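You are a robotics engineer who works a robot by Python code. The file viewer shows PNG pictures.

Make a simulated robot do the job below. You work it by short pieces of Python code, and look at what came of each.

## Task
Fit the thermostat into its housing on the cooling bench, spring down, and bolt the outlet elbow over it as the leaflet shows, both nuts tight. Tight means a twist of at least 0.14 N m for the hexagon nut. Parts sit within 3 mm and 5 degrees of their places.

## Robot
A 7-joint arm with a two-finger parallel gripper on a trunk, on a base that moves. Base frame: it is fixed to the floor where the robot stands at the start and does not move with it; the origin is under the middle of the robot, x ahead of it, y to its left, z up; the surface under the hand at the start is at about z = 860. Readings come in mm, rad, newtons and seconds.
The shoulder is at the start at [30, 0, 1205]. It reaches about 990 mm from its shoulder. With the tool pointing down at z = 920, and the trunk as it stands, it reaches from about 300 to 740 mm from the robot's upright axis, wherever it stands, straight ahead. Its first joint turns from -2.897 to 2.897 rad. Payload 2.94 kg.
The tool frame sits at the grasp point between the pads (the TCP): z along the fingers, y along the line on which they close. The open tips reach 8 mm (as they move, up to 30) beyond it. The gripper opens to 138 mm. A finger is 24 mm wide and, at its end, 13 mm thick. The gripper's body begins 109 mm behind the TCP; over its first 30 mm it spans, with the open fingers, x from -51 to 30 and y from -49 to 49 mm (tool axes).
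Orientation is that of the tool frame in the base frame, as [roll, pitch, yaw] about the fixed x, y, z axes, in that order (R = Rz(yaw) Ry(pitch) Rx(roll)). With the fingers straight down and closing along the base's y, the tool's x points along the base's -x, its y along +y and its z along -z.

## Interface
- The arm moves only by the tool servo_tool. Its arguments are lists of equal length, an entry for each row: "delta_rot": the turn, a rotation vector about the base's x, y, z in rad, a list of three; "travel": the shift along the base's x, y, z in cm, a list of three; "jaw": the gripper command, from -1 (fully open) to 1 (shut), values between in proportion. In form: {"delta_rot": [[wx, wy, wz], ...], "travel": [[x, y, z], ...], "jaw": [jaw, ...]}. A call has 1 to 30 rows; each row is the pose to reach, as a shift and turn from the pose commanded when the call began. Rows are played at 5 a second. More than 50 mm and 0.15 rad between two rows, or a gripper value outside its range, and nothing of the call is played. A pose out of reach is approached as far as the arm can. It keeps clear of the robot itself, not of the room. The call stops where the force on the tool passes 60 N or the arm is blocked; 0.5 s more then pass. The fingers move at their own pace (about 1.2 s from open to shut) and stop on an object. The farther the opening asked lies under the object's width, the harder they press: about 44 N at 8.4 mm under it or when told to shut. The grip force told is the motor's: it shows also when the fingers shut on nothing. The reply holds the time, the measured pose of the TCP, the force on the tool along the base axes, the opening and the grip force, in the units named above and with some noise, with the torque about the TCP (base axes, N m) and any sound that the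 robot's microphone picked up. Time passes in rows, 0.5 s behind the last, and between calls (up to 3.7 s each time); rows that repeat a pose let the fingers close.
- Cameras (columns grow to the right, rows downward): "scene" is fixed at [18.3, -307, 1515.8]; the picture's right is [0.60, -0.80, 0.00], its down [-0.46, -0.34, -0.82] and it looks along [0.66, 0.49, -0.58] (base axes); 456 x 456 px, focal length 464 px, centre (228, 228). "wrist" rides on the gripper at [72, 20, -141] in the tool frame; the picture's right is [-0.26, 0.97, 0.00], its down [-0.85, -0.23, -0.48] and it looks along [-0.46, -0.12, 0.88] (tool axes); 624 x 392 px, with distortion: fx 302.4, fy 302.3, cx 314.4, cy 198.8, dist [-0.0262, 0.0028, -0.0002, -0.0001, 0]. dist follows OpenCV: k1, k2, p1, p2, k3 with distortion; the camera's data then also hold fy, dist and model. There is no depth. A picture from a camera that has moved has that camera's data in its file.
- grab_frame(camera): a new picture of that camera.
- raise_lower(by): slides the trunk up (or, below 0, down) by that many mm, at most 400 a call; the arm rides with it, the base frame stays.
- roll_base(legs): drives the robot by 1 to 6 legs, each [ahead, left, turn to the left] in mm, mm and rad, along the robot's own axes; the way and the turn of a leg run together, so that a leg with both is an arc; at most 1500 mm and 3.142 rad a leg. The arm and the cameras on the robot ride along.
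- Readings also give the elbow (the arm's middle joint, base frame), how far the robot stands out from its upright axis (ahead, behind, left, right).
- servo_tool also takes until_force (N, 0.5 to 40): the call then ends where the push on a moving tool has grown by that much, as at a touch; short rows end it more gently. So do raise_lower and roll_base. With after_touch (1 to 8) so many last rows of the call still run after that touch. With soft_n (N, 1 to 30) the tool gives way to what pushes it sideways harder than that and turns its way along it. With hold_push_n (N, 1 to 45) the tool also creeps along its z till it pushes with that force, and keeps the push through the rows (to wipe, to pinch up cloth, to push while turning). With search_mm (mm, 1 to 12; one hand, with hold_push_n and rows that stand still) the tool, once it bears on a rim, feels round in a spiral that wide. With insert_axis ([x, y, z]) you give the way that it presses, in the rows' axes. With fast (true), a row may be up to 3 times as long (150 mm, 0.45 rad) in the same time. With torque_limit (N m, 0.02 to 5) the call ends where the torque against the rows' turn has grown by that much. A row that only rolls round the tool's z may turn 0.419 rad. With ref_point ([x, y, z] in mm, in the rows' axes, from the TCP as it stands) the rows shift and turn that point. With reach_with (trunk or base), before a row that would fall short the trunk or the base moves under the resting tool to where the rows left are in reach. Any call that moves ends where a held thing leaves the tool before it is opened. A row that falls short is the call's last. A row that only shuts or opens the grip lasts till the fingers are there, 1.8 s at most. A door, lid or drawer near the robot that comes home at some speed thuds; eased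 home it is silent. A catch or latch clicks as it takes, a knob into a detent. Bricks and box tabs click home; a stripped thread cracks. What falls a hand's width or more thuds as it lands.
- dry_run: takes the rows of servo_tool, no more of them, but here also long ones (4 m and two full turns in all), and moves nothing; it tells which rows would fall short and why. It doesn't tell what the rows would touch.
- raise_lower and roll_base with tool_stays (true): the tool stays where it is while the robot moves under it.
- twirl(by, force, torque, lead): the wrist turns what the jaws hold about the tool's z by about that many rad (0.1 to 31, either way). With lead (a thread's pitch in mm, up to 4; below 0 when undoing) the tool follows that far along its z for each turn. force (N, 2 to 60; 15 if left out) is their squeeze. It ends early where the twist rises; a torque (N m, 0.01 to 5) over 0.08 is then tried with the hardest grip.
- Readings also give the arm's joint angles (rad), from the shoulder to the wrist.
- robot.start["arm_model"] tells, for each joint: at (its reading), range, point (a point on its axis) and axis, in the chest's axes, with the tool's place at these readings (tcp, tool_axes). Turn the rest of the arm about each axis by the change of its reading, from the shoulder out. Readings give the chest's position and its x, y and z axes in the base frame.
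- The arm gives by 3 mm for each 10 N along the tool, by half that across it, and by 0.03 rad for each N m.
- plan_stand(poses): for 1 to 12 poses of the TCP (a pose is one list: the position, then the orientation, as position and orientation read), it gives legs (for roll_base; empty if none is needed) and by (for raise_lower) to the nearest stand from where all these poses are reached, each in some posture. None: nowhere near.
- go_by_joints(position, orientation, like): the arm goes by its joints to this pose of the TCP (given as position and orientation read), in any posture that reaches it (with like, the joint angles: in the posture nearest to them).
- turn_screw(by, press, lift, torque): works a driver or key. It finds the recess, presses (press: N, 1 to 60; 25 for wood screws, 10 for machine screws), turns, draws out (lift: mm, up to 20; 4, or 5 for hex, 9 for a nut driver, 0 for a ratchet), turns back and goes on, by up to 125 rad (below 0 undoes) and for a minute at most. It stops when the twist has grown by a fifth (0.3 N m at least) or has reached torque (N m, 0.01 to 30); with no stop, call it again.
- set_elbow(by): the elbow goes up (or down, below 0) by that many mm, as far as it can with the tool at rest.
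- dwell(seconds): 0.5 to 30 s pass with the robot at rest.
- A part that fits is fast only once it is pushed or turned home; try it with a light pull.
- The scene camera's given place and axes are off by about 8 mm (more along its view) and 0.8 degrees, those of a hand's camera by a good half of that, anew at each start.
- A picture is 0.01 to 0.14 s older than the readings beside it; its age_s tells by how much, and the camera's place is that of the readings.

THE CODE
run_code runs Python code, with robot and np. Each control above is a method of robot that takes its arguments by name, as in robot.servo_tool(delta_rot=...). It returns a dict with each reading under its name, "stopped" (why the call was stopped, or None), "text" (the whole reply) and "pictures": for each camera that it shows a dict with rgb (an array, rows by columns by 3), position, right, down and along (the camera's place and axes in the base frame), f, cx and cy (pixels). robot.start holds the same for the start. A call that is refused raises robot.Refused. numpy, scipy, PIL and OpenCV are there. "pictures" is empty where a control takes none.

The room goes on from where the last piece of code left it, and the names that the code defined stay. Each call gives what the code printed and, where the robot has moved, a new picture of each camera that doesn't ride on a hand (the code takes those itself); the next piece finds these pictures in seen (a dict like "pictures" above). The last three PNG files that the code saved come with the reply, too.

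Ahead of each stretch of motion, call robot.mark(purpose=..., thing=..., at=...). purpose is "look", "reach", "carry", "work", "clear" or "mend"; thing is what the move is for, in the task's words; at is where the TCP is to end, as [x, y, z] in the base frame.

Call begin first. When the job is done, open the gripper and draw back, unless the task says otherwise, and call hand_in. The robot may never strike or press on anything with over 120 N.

Request:
begin()

```text
The code runs in /workdir/runs/start0.
time: 0.0
position: [431.7, 33.9, 1144.7]
orientation: [3.141, -0.001, -3.141]
contact_force: [-0.1, 0.7, 0.2]
torque: [0.0, 0.03, -0.01]
opening: 137.9
grip_force: 0.1
joint angles: [0.257, 0.14, 0.37, 1.946, -0.058, 1.065, 0.138]
elbow: [113.6, -9.3, 1556.9]
trunk travel left (down, up): [-425.0, 29.0]
robot x, y, heading: [2.4, 1.8, 0.0]
stands out: [483.0, 283.0, 283.0, 283.0]
chest position: [-0.3, 0.4, 1205.0]
chest axes: [[1.0, 0.0, 0.0], [0.0, 1.0, 0.0], [0.0, 0.0, 1.0]]
at 0 s; pictures: scene
```

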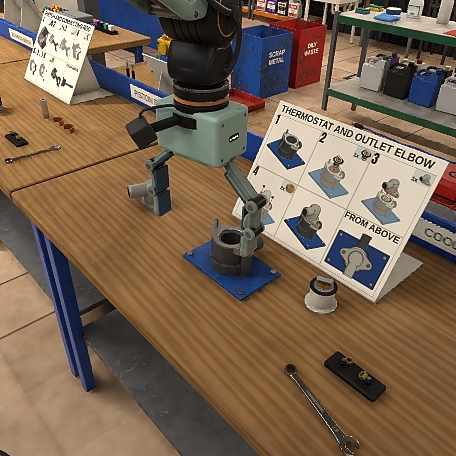

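```python
import numpy as np, cv2
from PIL import Image
print({k:(v if k!='pictures' else list(v.keys())) for k,v in robot.start.items()})
s=robot.grab_frame(camera='scene'); w=robot.grab_frame(camera='wrist')
print(s.keys()); 
S=s['pictures']['scene']; W=w['pictures']['wrist']
print({k:v for k,v in S.items() if k!='rgb'}); print({k:v for k,v in W.items() if k!='rgb'})
Image.fromarray(S['rgb']).resize((1368,1368),Image.LANCZOS).save('s.png')
Image.fromarray(W['rgb']).resize((1248,784),Image.LANCZOS).save('w.png')
```

```text
{'stopped': None, 'text': 'time: 0.0\nposition: [431.7, 33.9, 1144.7]\norientation: [3.141, -0.001, -3.141]\ncontact_force: [-0.1, 0.7, 0.2]\ntorque: [0.0, 0.03, -0.01]\nopening: 137.9\ngrip_force: 0.1\njoint angles: [0.257, 0.14, 0.37, 1.946, -0.058, 1.065, 0.138]\nelbow: [113.6, -9.3, 1556.9]\ntrunk travel left (down, up): [-425.0, 29.0]\nrobot x, y, heading: [2.4, 1.8, 0.0]\nstands out: [483.0, 283.0, 283.0, 283.0]\nchest position: [-0.3, 0.4, 1205.0]\nchest axes: [[1.0, 0.0, 0.0], [0.0, 1.0, 0.0], [0.0, 0.0, 1.0]]', 'time': 0.0, 'position': [431.7, 33.9, 1144.7], 'orientation': [3.141, -0.001, -3.141], 'contact_force': [-0.1, 0.7, 0.2], 'torque': [0.0, 0.03, -0.01], 'opening': 137.9, 'grip_force': 0.1, 'joint angles': [0.257, 0.14, 0.37, 1.946, -0.058, 1.065, 0.138], 'elbow': [113.6, -9.3, 1556.9], 'trunk travel left (down, up)': [-425.0, 29.0], 'robot x, y, heading': [2.4, 1.8, 0.0], 'stands out': [483.0, 283.0, 283.0, 283.0], 'chest position': [-0.3, 0.4, 1205.0], 'chest axes': [[1.0, 0.0, 0.0], [0.0, 1.0, 0.0], [0.0, 0.0, 1.0]], 'pictures': ['scene', 'wrist'], 'arm_model': {'at': [0.25709, 0.1405, 0.36984, 1.94639, -0.05812, 1.06465, 0.13753], 'range': [[-2.86234, 2.86234], [-1.46608, 2.05949], [-2.56563, 2.56563], [0.03491, 2.56563], [-2.86234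, 2.86234], [-2.00713, 2.00713], [-3.00197, 3.00197]], 'point': [[30.0, 0.0, -140.0], [30.0, 0.0, 0.0], [44.6, -3.8, 106.9], [112.4, -8.9, 352.0], [226.1, 4.8, 327.6], [432.4, 33.4, 212.2], [432.4, 33.4, 142.2]], 'axis': [[0.0, 0.0, -1.0], [0.2543, 0.9671, 0.0], [0.1354, -0.0356, 0.9902], [-0.109, 0.9928, 0.0506], [0.8664, 0.1199, -0.4847], [-0.1371, 0.9906, -0.0001], [0.0001, -0.0001, -1.0]], 'slides': [False, False, False, False, False, False, False], 'tcp': [432.4, 33.3, -59.8], 'tool_axes': [[-1.0, 0.0, -0.0001], [0.0, 1.0, -0.0001], [0.0001, -0.0001, -1.0]]}}
dict_keys(['stopped', 'text', 'taken', 'pictures'])
{'position': array([  18.3, -307. , 1515.8]), 'right': array([ 0.5983, -0.8013,  0.    ]), 'down': array([-0.4611, -0.3443, -0.8178]), 'along': array([ 0.6553,  0.4893, -0.5755]), 'f': 464.1, 'cx': 228.0, 'cy': 228.0, 'age_s': 0.041}
{'position': array([ 359.6,   52.2, 1287.1]), 'right': array([ 2.604e-01,  9.655e-01, -5.000e-04]), 'down': array([ 0.8495, -0.2289,  0.4753]), 'along': array([ 0.4588, -0.1242, -0.8798]), 'f': 302.4, 'cx': 314.4, 'cy': 198.8, 'fy': 302.3, 'dist': array([-0.0262,  0.0028, -0.0002, -0.0001,  0.    ]), 'model': 'radial', 'age_s': 0.023}
at 0 s; pictures: s.png, w.png
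```

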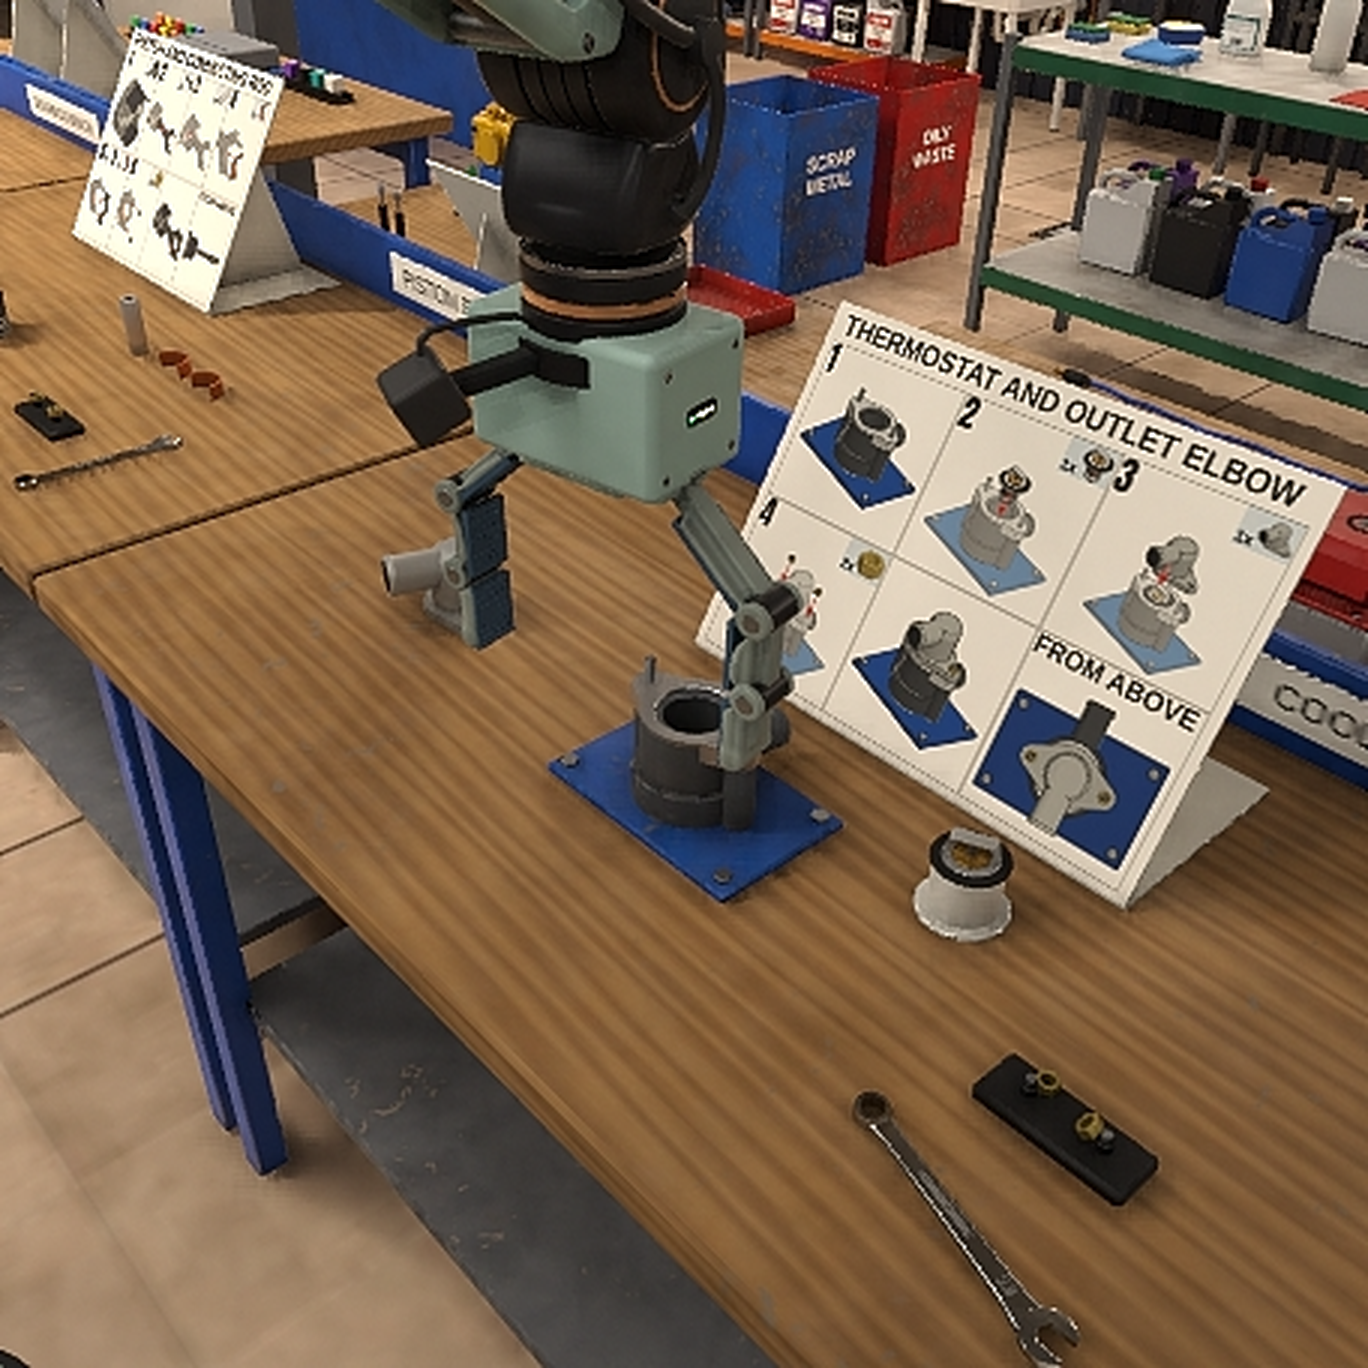

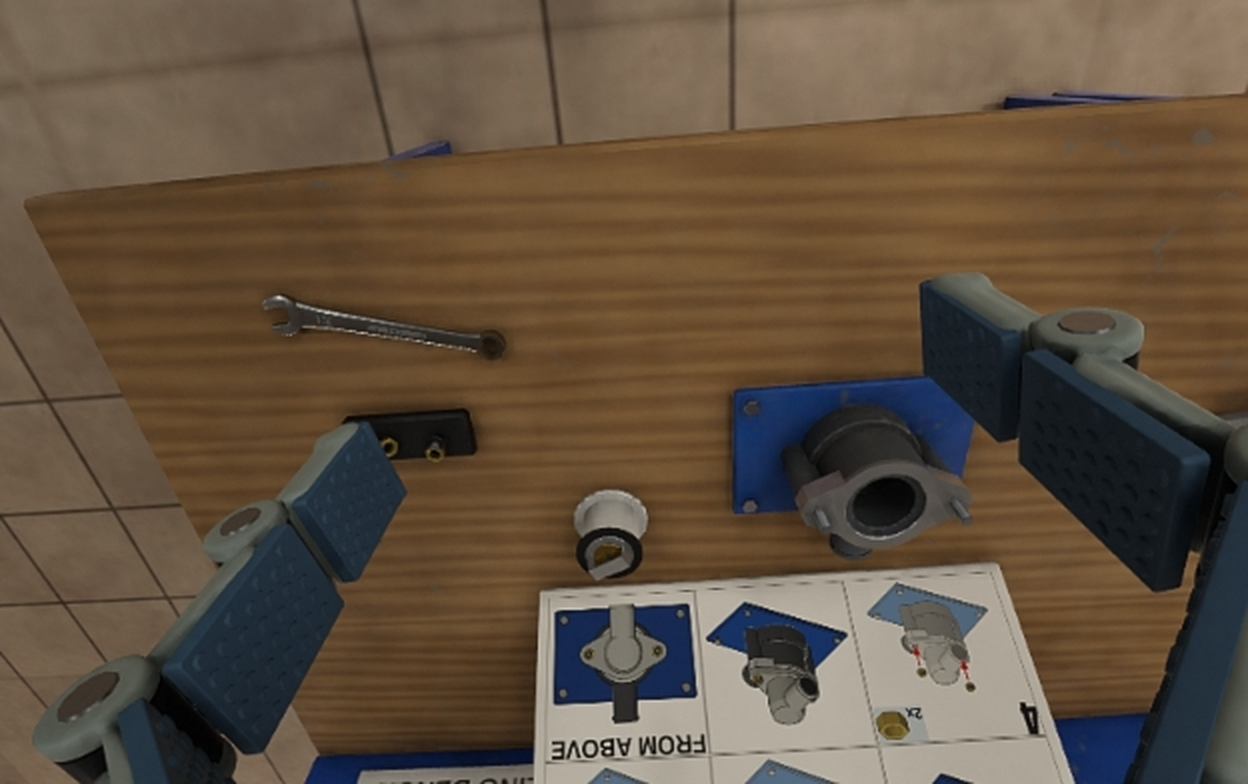

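```python
def grab(cam,n=4):
    ps=[robot.grab_frame(camera=cam)['pictures'][cam] for _ in range(n)]
    P=dict(ps[-1]); P['rgb']=np.clip(np.mean([p['rgb'].astype(float) for p in ps],0)+.5,0,255).astype(np.uint8)
    for k in ['position','right','down','along']: P[k]=np.mean([np.array(p[k],float) for p in ps],0)
    return P
def crop(P,x0,y0,x1,y1,sc,name=None,grid=0,gain=1):
    im=P['rgb'][y0:y1,x0:x1]
    if gain!=1: im=(255*np.clip(im/255.,0,1)**(1/gain)).astype(np.uint8)
    im=cv2.resize(im,None,fx=sc,fy=sc,interpolation=cv2.INTER_CUBIC)
    if grid:
        for x in range((x0//grid+1)*grid,x1,grid):
            X=int((x-x0+.5)*sc); cv2.line(im,(X,0),(X,8),(255,255,0),1); cv2.putText(im,str(x),(X-12,20),0,.4,(255,255,0),1)
        for y in range((y0//grid+1)*grid,y1,grid):
            Y=int((y-y0+.5)*sc); cv2.line(im,(0,Y),(8,Y),(255,255,0),1); cv2.putText(im,str(y),(10,Y+4),0,.4,(255,255,0),1)
    if name: Image.fromarray(im).save(name)
    return im
S0=grab('scene',8); W0=grab('wrist',8)
crop(S0,225,90,456,320,6,'a.png',20)
crop(W0,260,180,540,392,5,'b.png',20)
crop(S0,110,160,400,420,5,'c.png',20)
```

```text
at 0 s; pictures: a.png, b.png, c.png
```

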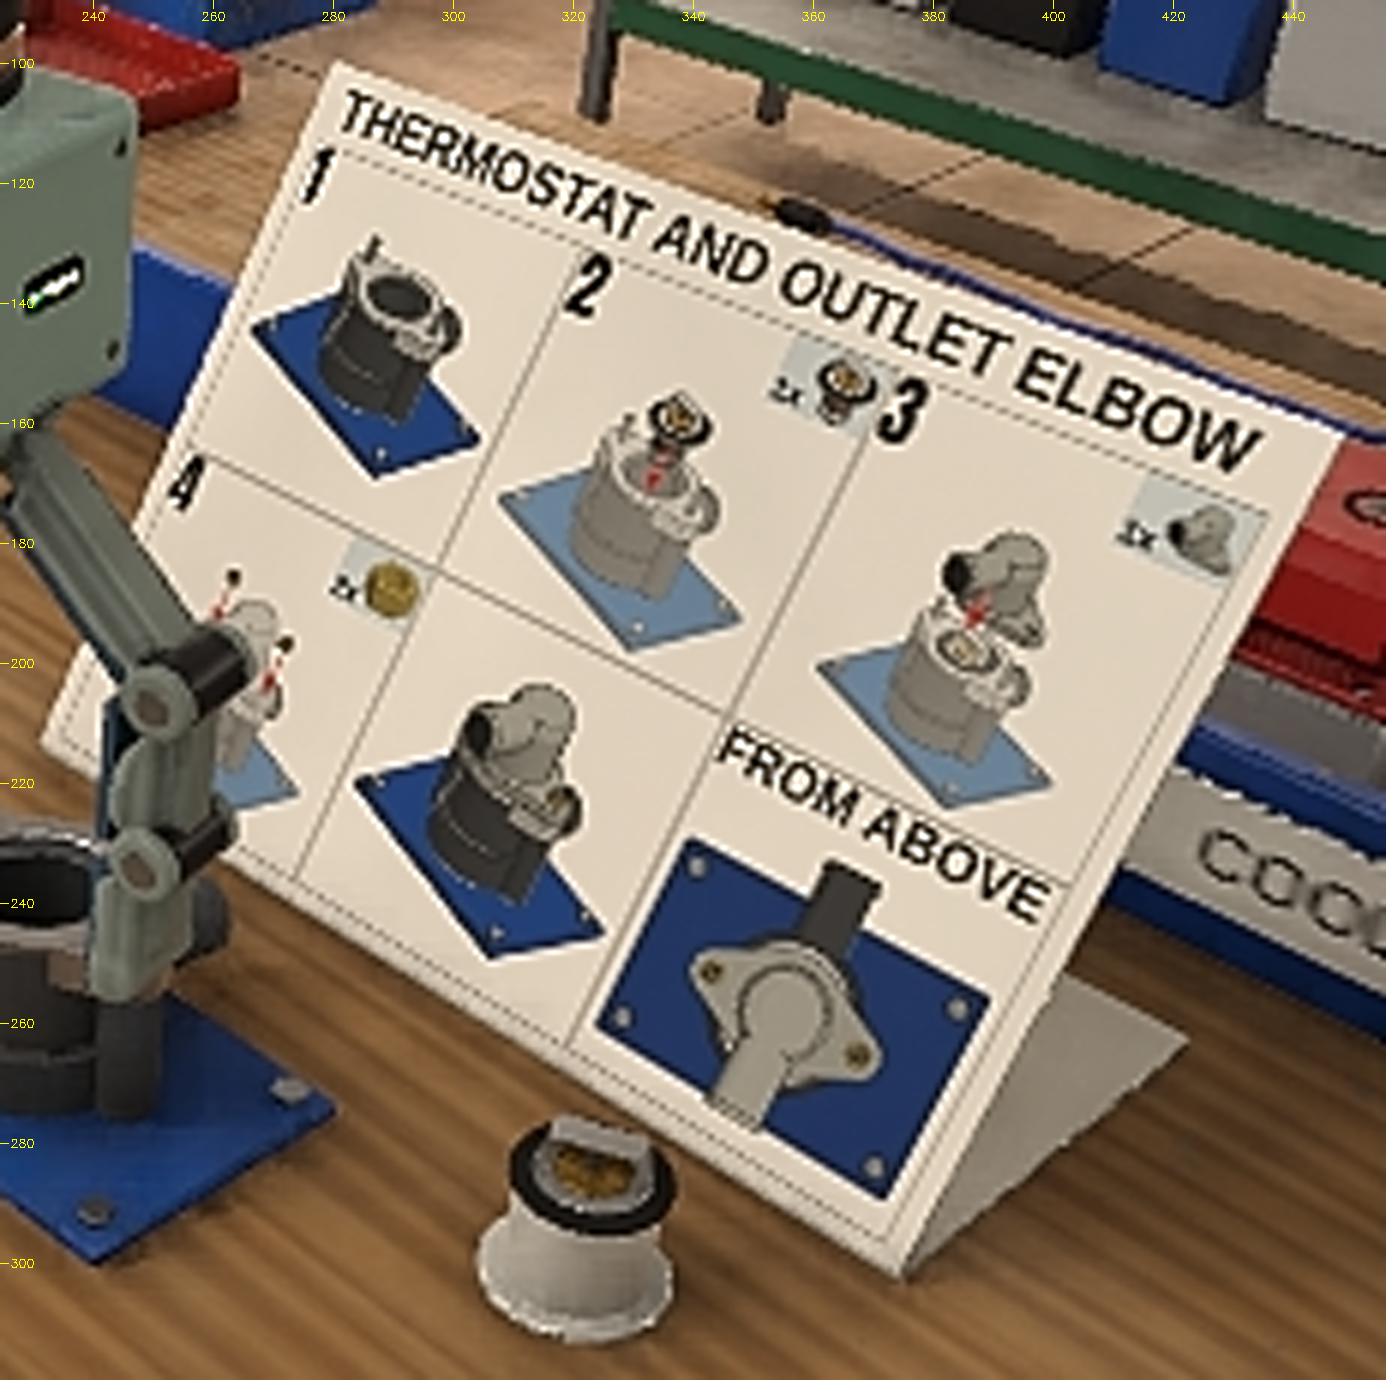

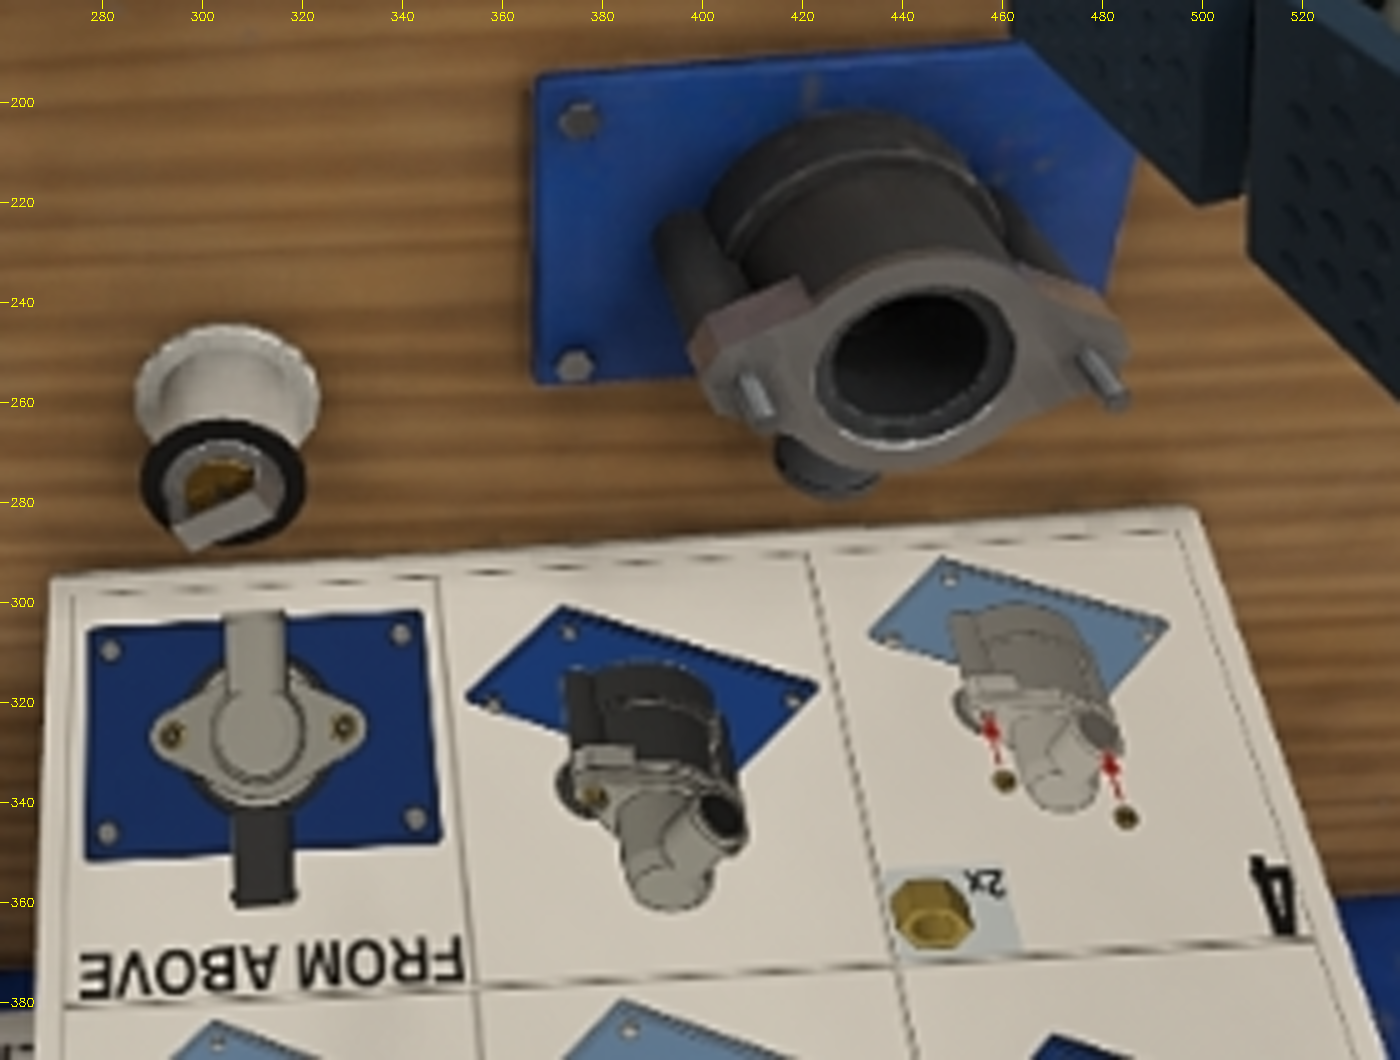

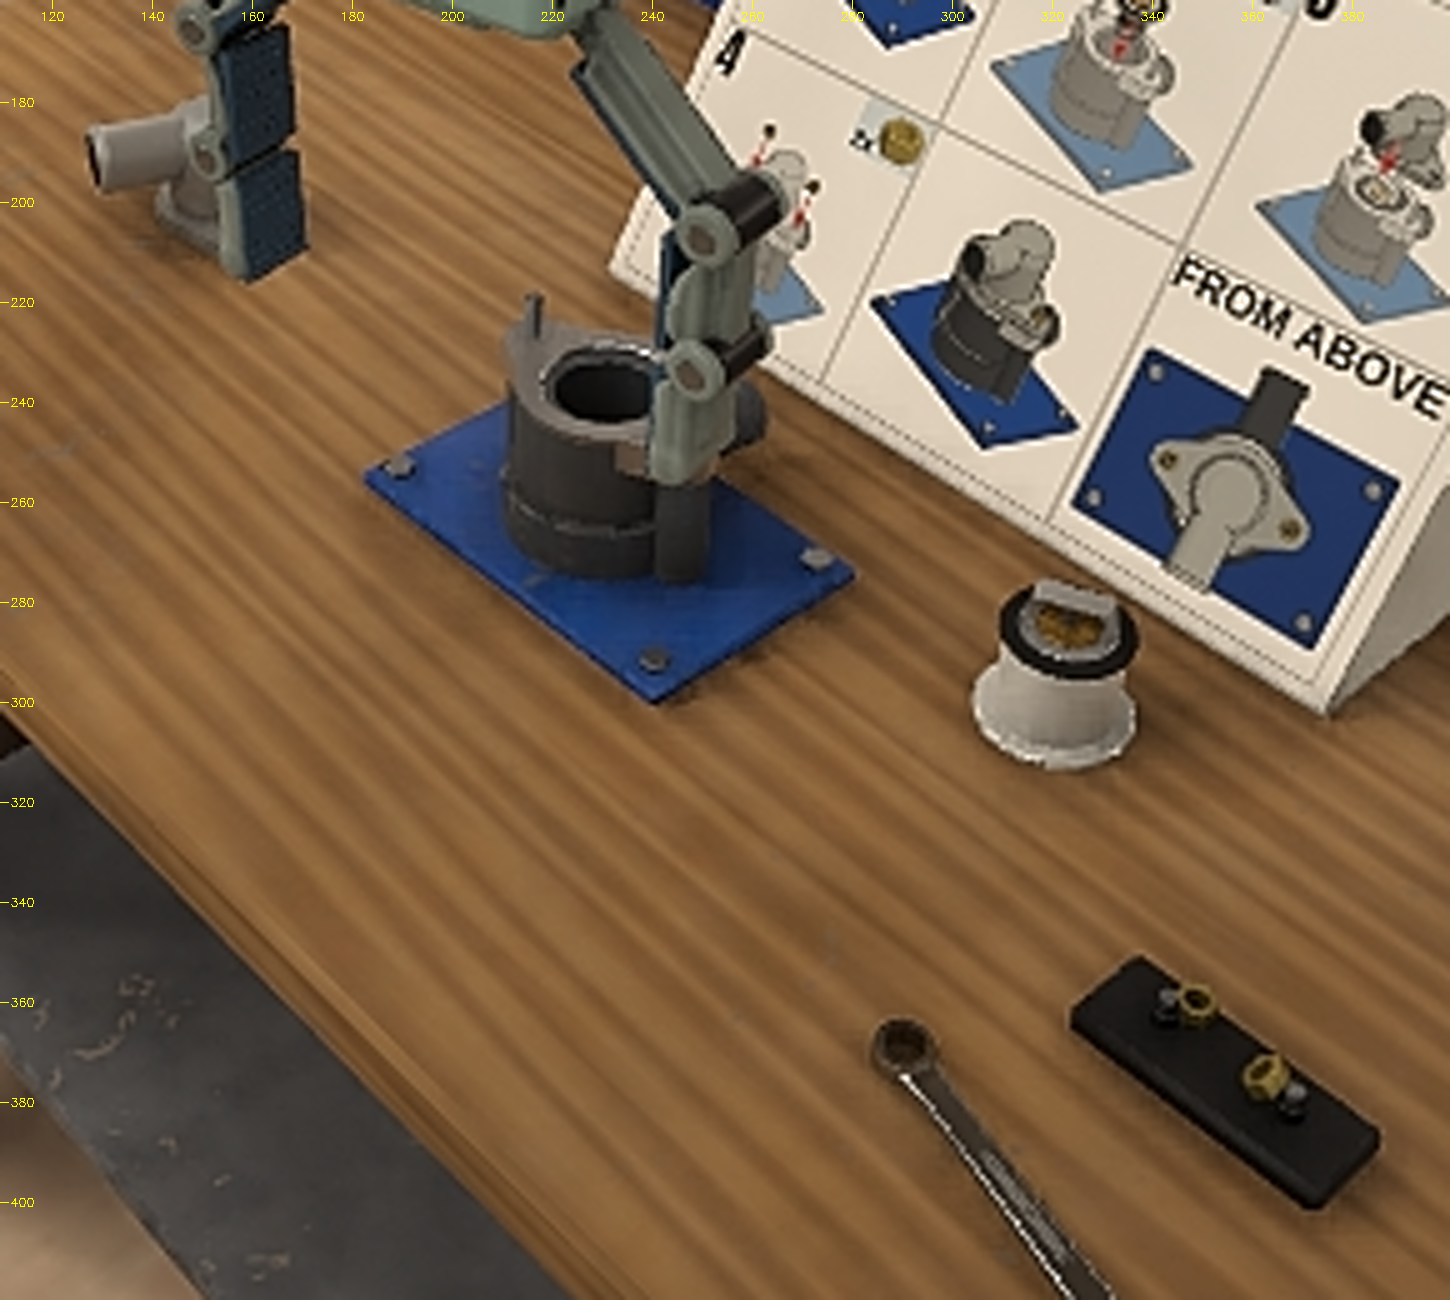

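```python
crop(S0,315,340,395,410,14,'a.png',10,gain=1.5)
crop(W0,165,195,245,240,16,'b.png',10,gain=1.5)
crop(W0,275,235,335,300,16,'c.png',10,gain=1.3)
```

```text
at 0 s; pictures: a.png, b.png, c.png
```

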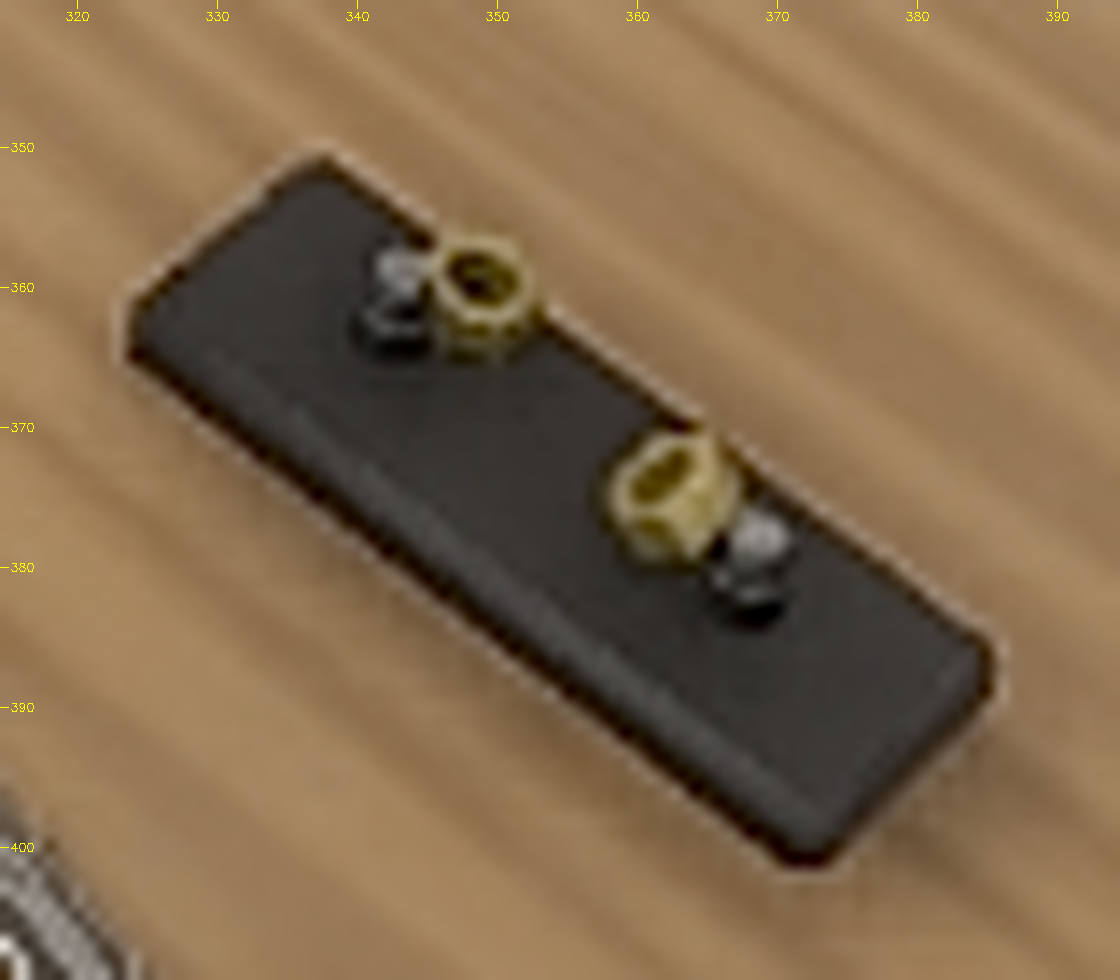

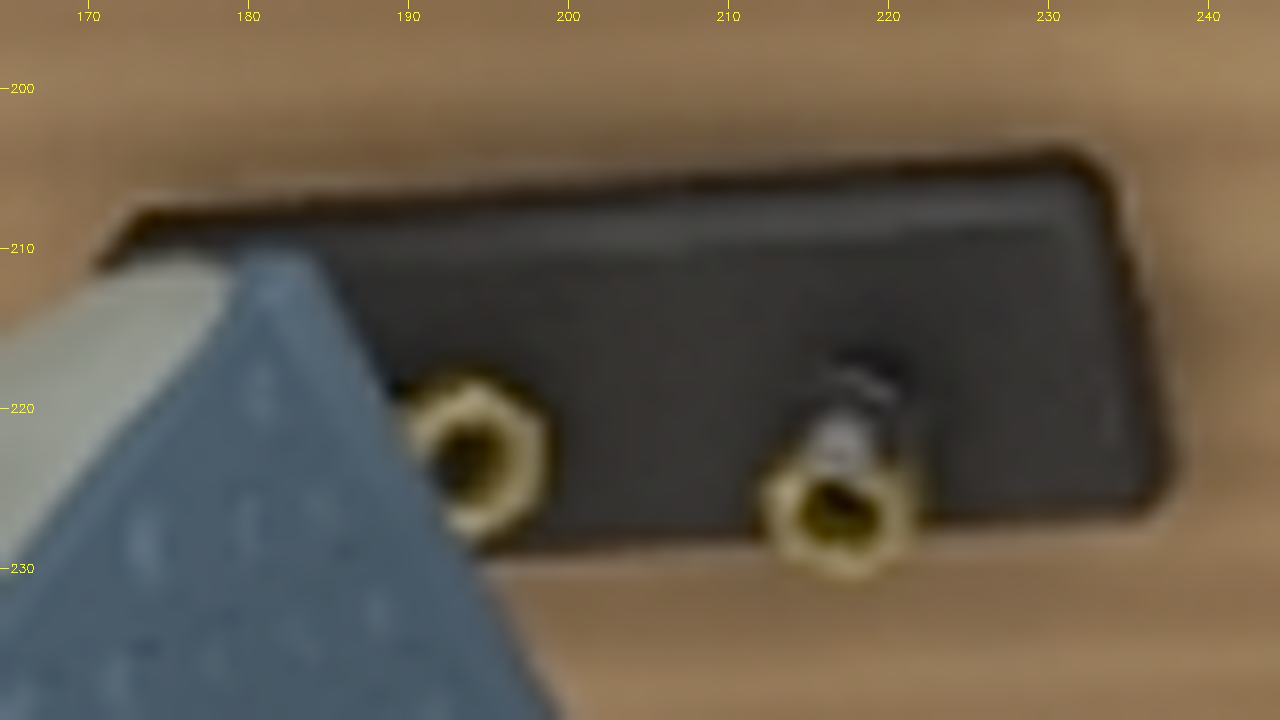

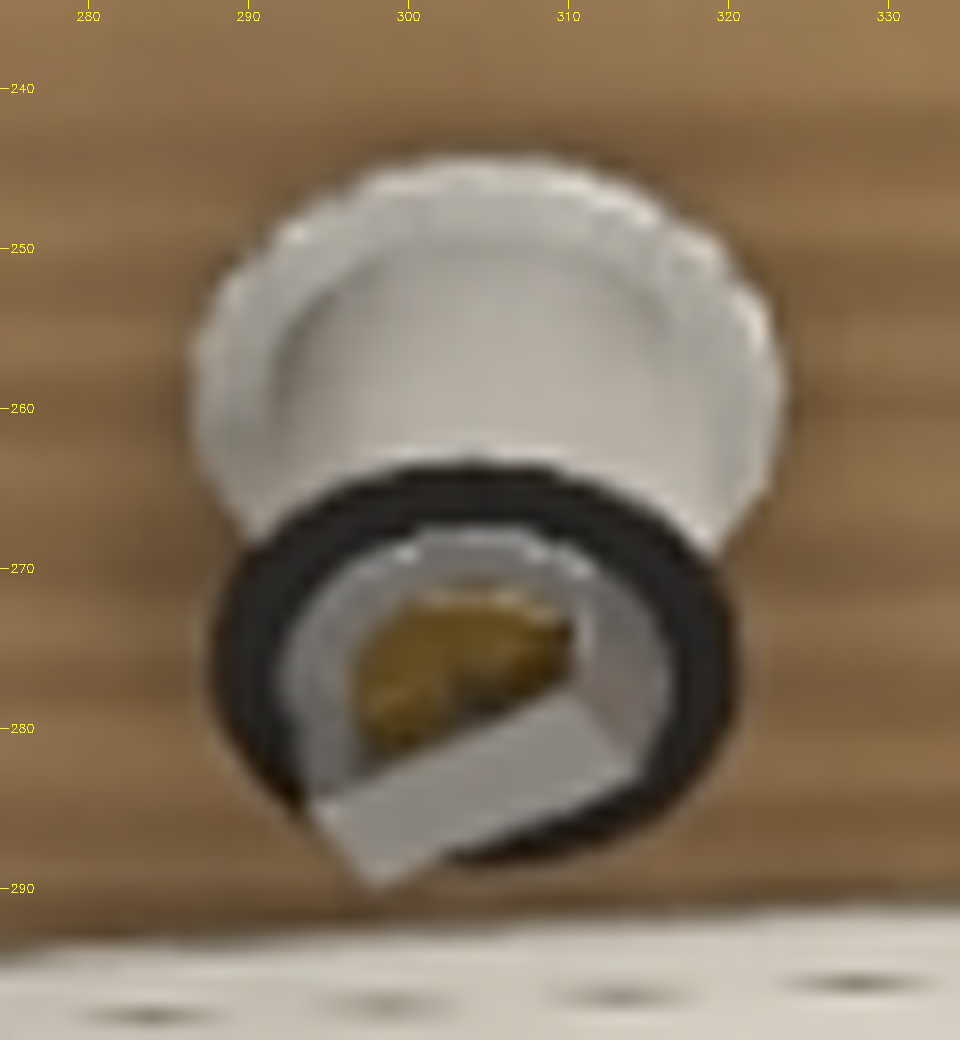

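```python
from scipy.spatial.transform import Rotation as Rot
from scipy.optimize import least_squares
np.set_printoptions(precision=2,suppress=True,linewidth=150)
def camR(P):
    M=np.array([P['right'],P['down'],P['along']],float).T
    u,_,vt=np.linalg.svd(M); return u@vt
def KD(P):
    return np.array([[P['f'],0,P['cx']],[0,P.get('fy',P['f']),P['cy']],[0,0,1.]]), np.array(P.get('dist',np.zeros(5)),float)
def ray(P,u,v):
    K,D=KD(P); n=cv2.undistortPoints(np.array([[[u+.5,v+.5]]],float),K,D)[0,0]
    d=camR(P)@np.array([n[0],n[1],1]); return np.array(P['position'],float), d/np.linalg.norm(d)
def proj(P,X):
    X=np.atleast_2d(np.array(X,float)); K,D=KD(P)
    Xc=(X-np.array(P['position']))@camR(P)
    return cv2.projectPoints(Xc,np.zeros(3),np.zeros(3),K,D)[0][:,0]-.5
def onz(P,u,v,z):
    o,d=ray(P,u,v); return o+d*(z-o[2])/d[2]
def tri(obs):
    A=np.zeros((3,3));b=np.zeros(3);rs=[ray(*o) for o in obs]
    for o,d in rs:
        M=np.eye(3)-np.outer(d,d);A+=M;b+=M@o
    X=np.linalg.solve(A,b)
    return X,np.array([np.linalg.norm(np.cross(X-o,d)) for o,d in rs])
pairs={'bolt near right':((240.3,291.3),(375.3,203.6)),'bolt far right':((272.7,270.8),(374.3,252.6)),
'plate nr':((240.3,299),(366.5,194.5)),'plate fr':((280.3,274),(366.3,256)),
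'stud L top':((216.3,219.5),(483,258.8)),'therm ring':((323.2,285.7),(304.2,276)),
'nutA':((349,359.5),(217,226.5)),'pegA':((343.3,358.7),(217,222)),'nutB':((361.7,373.8),(193.8,223)),
'ring spanner':((290.3,368.5),(245.8,172))}
for k,(a,b) in pairs.items(): print(k,*tri([(S0,*a),(W0,*b)]))
print(onz(S0,150,203,860),onz(S0,128.5,191,910),onz(S0,152,183,920))
print('leaflet',onz(S0,375,302,860),onz(S0,231.5,214,860),onz(W0,270,295,860),onz(W0,499,281,860))
```

```text
bolt near right [604.62  88.67 865.32] [9.28 9.28]
bolt far right [695.34  69.14 870.72] [9.73 9.73]
plate nr [588.69  78.13 860.77] [8.17 8.17]
plate fr [703.98  54.56 863.94] [10.3 10.3]
stud L top [681.87 212.45 951.45] [7.84 7.84]
therm ring [684.59 -52.28 903.45] [10.67 10.67]
nutA [ 571.09 -165.16  876.32] [11.26 11.26]
pegA [ 560.21 -158.25  883.21] [10.65 10.65]
nutB [ 552.92 -195.62  880.66] [11.41 11.41]
ring spanner [500.98 -90.72 862.88] [9.28 9.28]
[732.52 483.04 860.  ] [686.64 507.54 910.  ] [740.09 475.29 920.  ]
leaflet [ 734.1  -140.57  860.  ] [819.33 278.32 860.  ] [ 766.94 -146.48  860.  ] [847.66 286.4  860.  ]
at 0 s; pictures: none, as the robot has not moved
```

```python
for u,v in [(14,100),(200,82),(400,65),(620,48)]: print('edge W',onz(W0,u,v,860))
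for u,v in [(13,198),(120,318),(255,452)]: print('edge S',onz(S0,u,v,860))
print('leg',onz(S0,88,388,0),onz(S0,75,374,0))
ps=[robot.grab_frame(camera='wrist') for _ in range(6)]
for p in ps: 
    P=p['pictures']['wrist']; print(P['position'],P['along']*1000,P['right']*1000)
print(ps[0]['text'],ps[0]['taken'])
def ori(yaw): return [np.pi,0,yaw]
poses=[[735,480,900]+ori(np.pi-0.2),[735,480,1030]+ori(np.pi-0.2),[685,-50,915]+ori(np.pi-0.2),[560,-195,880]+ori(np.pi),[665,165,960]+ori(np.pi-0.2),[665,165,1060]+ori(np.pi-0.2)]
print(robot.plan_stand(poses=poses))
```

```text
edge W [ 322.66 -372.    860.  ]
edge W [ 371.99 -109.11  860.  ]
edge W [420.79 151.75 860.  ]
edge W [471.83 432.63 860.  ]
edge S [529.52 797.29 860.  ]
edge S [399.13 235.29 860.  ]
edge S [ 334.14 -121.11  860.  ]
leg [576.35 772.17   0.  ] [587.69 863.8    0.  ]
[ 359.6   52.2 1287.1] [ 458.8 -124.2 -879.8] [260.4 965.5  -0.5]
[ 359.6   52.2 1287.1] [ 458.8 -124.2 -879.8] [260.4 965.5  -0.5]
[ 359.6   52.2 1287.1] [ 458.8 -124.2 -879.8] [260.4 965.5  -0.5]
[ 359.6   52.2 1287.1] [ 458.8 -124.2 -879.8] [260.4 965.5  -0.5]
[ 359.6   52.2 1287.1] [ 458.8 -124.2 -879.8] [260.4 965.5  -0.5]
[ 359.6   52.2 1287.1] [ 458.8 -124.2 -879.8] [260.4 965.5  -0.5]
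taken 
{'stopped': None, 'text': 'legs: [[150.0, 225.0, 0.0]]\nby: 0.0', 'legs': [[150.0, 225.0, 0.0]], 'by': 0.0, 'pictures': {}}
at 0 s; pictures: scene
```

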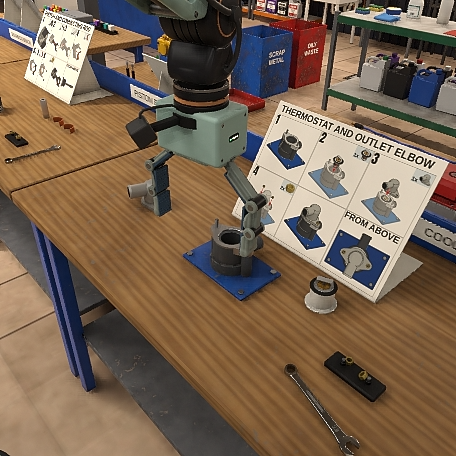

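```python
def show(r):
    print({k:r.get(k) for k in ['time','position','orientation','contact_force','torque','opening','grip_force','stopped']})
    ex=[l for l in r['text'].split('\n') if not any(l.startswith(k) for k in ['time:','position:','orientation:','contact_force:','torque:','opening:','grip_force:','elbow:','trunk travel','stands out','chest'])]
    print(ex)
views={'0':(W0,robot.start)}
robot.mark(purpose='reach',thing='thermostat',at=[527,199,1145])
r=robot.roll_base(legs=[[70,250,-0.186]]); show(r); print(r['text'])
W1=grab('wrist',6); S1=grab('scene',6); views['1']=(W1,r)
print({k:v for k,v in S1.items() if k!='rgb'}); print({k:v for k,v in W1.items() if k!='rgb'})
crop(W1,0,0,624,392,2,'a.png',50)
crop(S1,0,0,456,456,3,'b.png',50)
```

```text
{'time': 2.7, 'position': [525.6, 194.3, 1144.8], 'orientation': [-3.14, 0.0, 2.949], 'contact_force': [-0.2, 0.2, 0.6], 'torque': [-0.01, 0.03, 0.0], 'opening': 137.9, 'grip_force': 0.0, 'stopped': None}
['joint angles: [0.257, 0.141, 0.37, 1.946, -0.059, 1.065, 0.138]', 'robot x, y, heading: [96.4, 241.1, -0.194]']
time: 2.7
position: [525.6, 194.3, 1144.8]
orientation: [-3.14, 0.0, 2.949]
contact_force: [-0.2, 0.2, 0.6]
torque: [-0.01, 0.03, 0.0]
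opening: 137.9
grip_force: 0.0
joint angles: [0.257, 0.141, 0.37, 1.946, -0.059, 1.065, 0.138]
elbow: [203.8, 213.1, 1557.0]
trunk travel left (down, up): [-425.0, 29.0]
robot x, y, heading: [96.4, 241.1, -0.194]
stands out: [484.0, 283.0, 283.0, 283.0]
chest position: [93.9, 243.6, 1204.5]
chest axes: [[0.9817, -0.1902, -0.0003], [0.1902, 0.9817, -0.0004], [0.0004, 0.0003, 1.0]]
{'position': array([  18.3, -307. , 1515.8]), 'right': array([ 0.6, -0.8,  0. ]), 'down': array([-0.46, -0.34, -0.82]), 'along': array([ 0.66,  0.49, -0.58]), 'f': 464.1, 'cx': 228.0, 'cy': 228.0, 'age_s': 0.095}
{'position': array([ 457. ,  227.8, 1287.2]), 'right': array([ 0.44,  0.9 , -0.  ]), 'down': array([ 0.79, -0.39,  0.48]), 'along': array([ 0.43, -0.21, -0.88]), 'f': 302.4, 'cx': 314.4, 'cy': 198.8, 'fy': 302.3, 'dist': array([-0.03,  0.  , -0.  , -0.  ,  0.  ]), 'model': 'radial', 'age_s': 0.044}
at 3 s; pictures: scene, a.png, b.png
```

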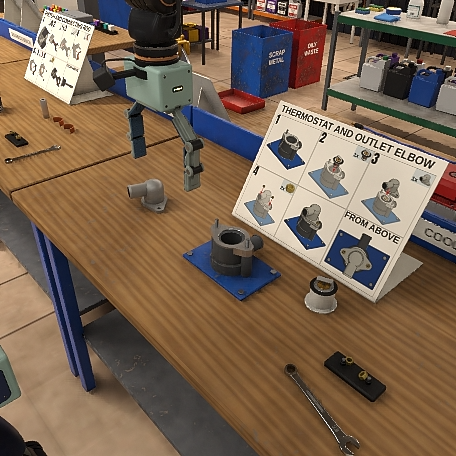

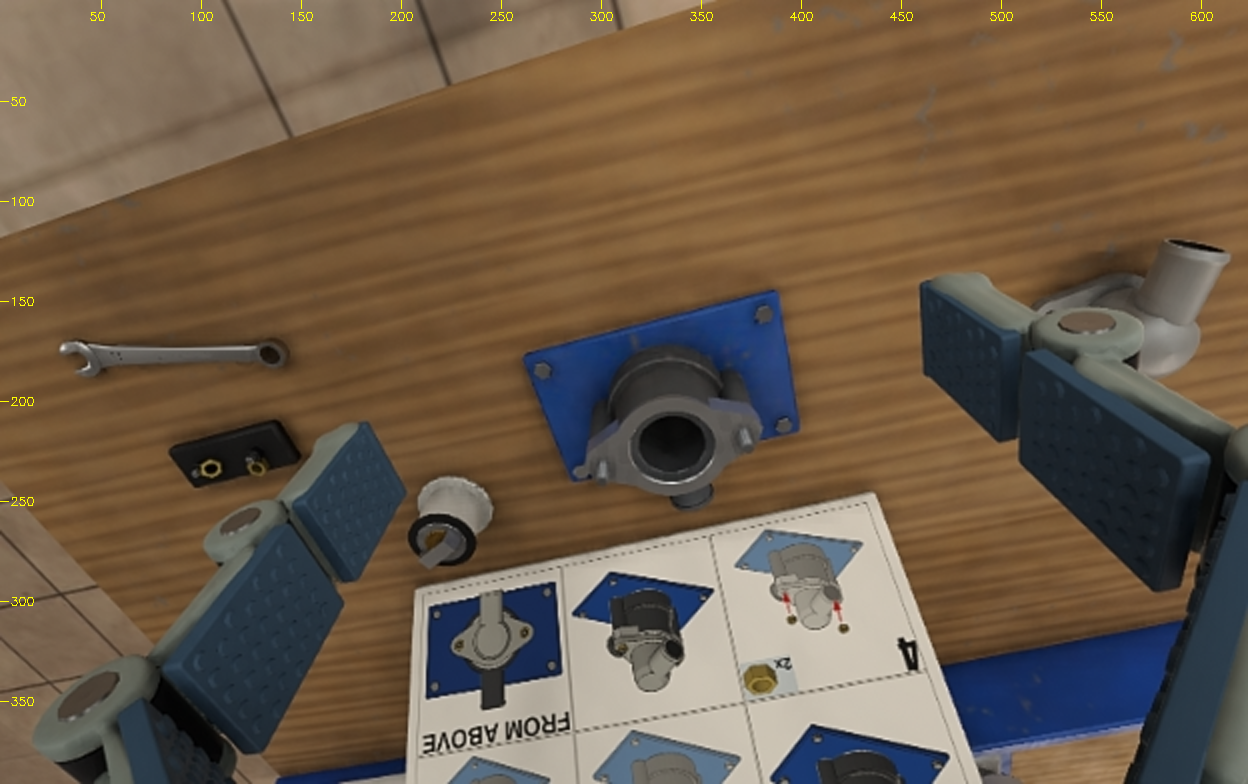

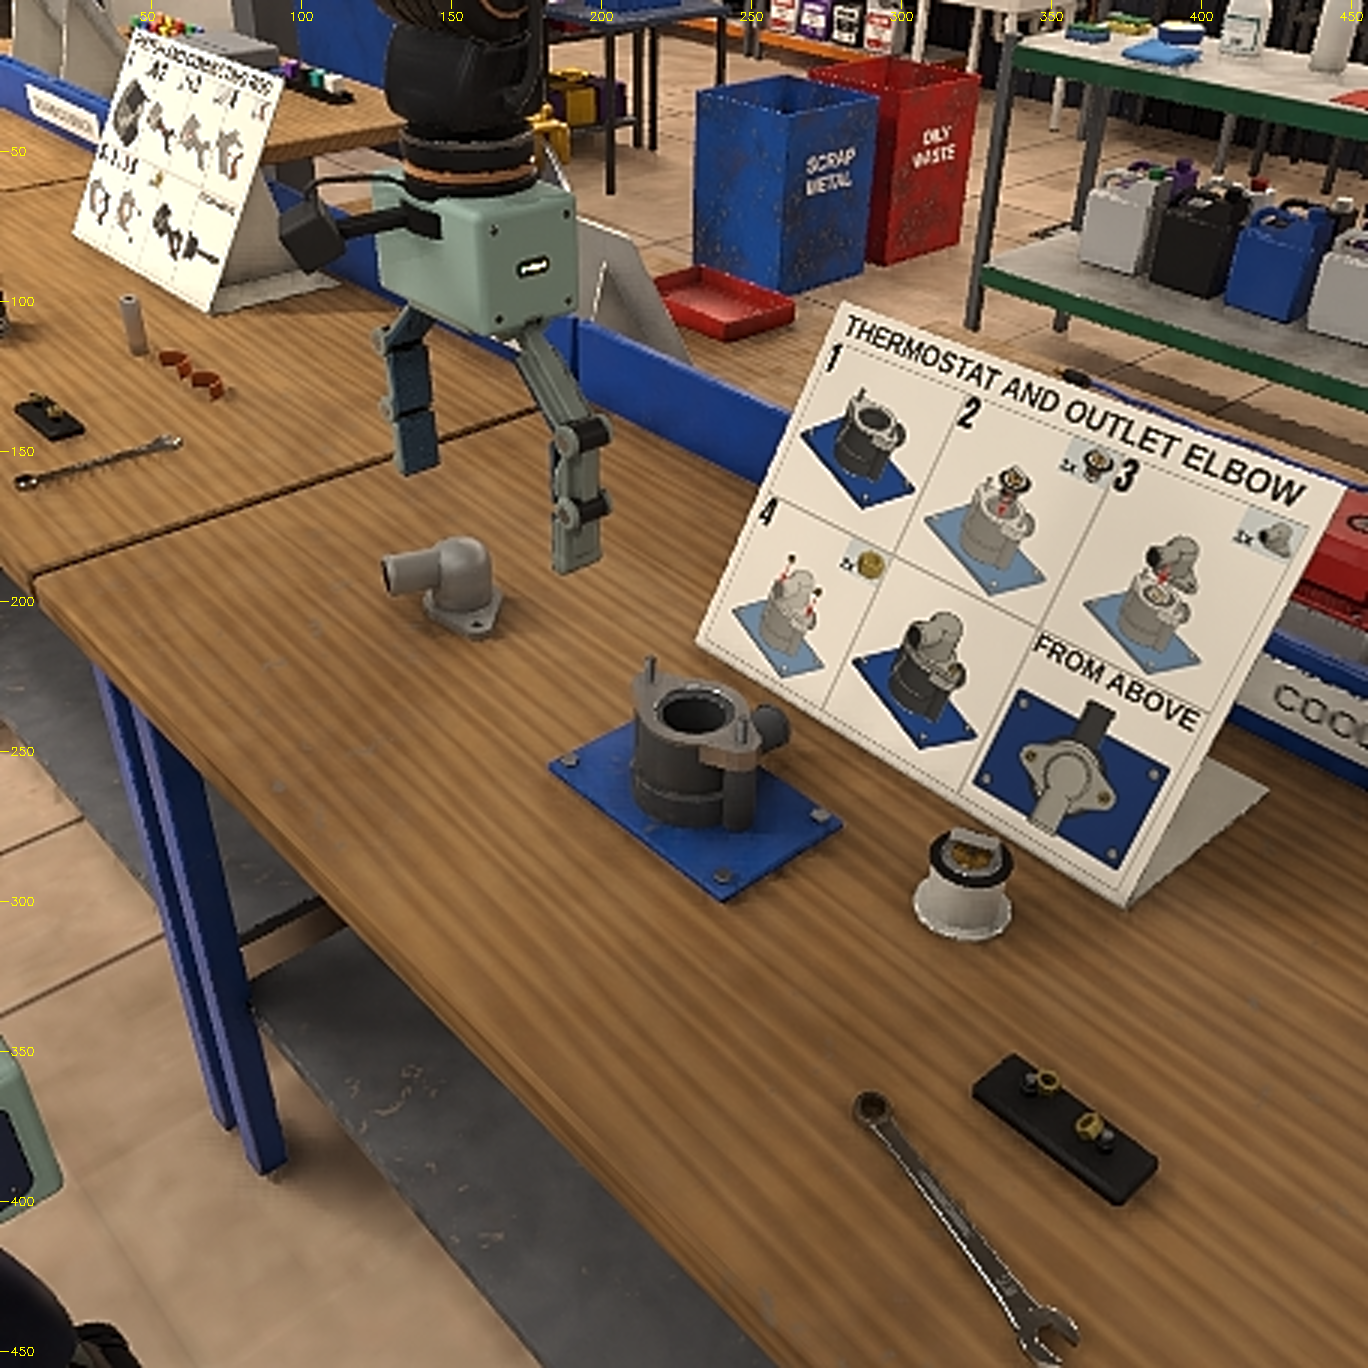

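```python
for p in [(294.3,284.7),(310,277.8),(314,282.3),(298,289.7)]: print(onz(W0,*p,920))
print(tri([(W0,304.2,276),(W1,221,269.5)]))
print(tri([(W0,375.3,203.6),(W1,271,185)]),tri([(W0,374.3,252.6),(W1,290,235.5)]))
a=crop(S1,320,140,400,215,14,'a.png',10)
crop(W1,195,135,410,300,6,'b.png',10,gain=1.3)
crop(S1,115,165,285,305,8,'c.png',10,gain=1.3)
```

```text
[697.9  -72.45 920.  ]
[690.08 -43.63 920.  ]
[701.17 -39.94 920.  ]
[710.19 -69.79 920.  ]
(array([688.33, -53.06, 915.61]), array([0.39, 0.39]))
(array([604.31,  83.53, 883.08]), array([0.55, 0.55])) (array([696.46,  66.15, 884.6 ]), array([0.41, 0.41]))
at 3 s; pictures: a.png, b.png, c.png
```

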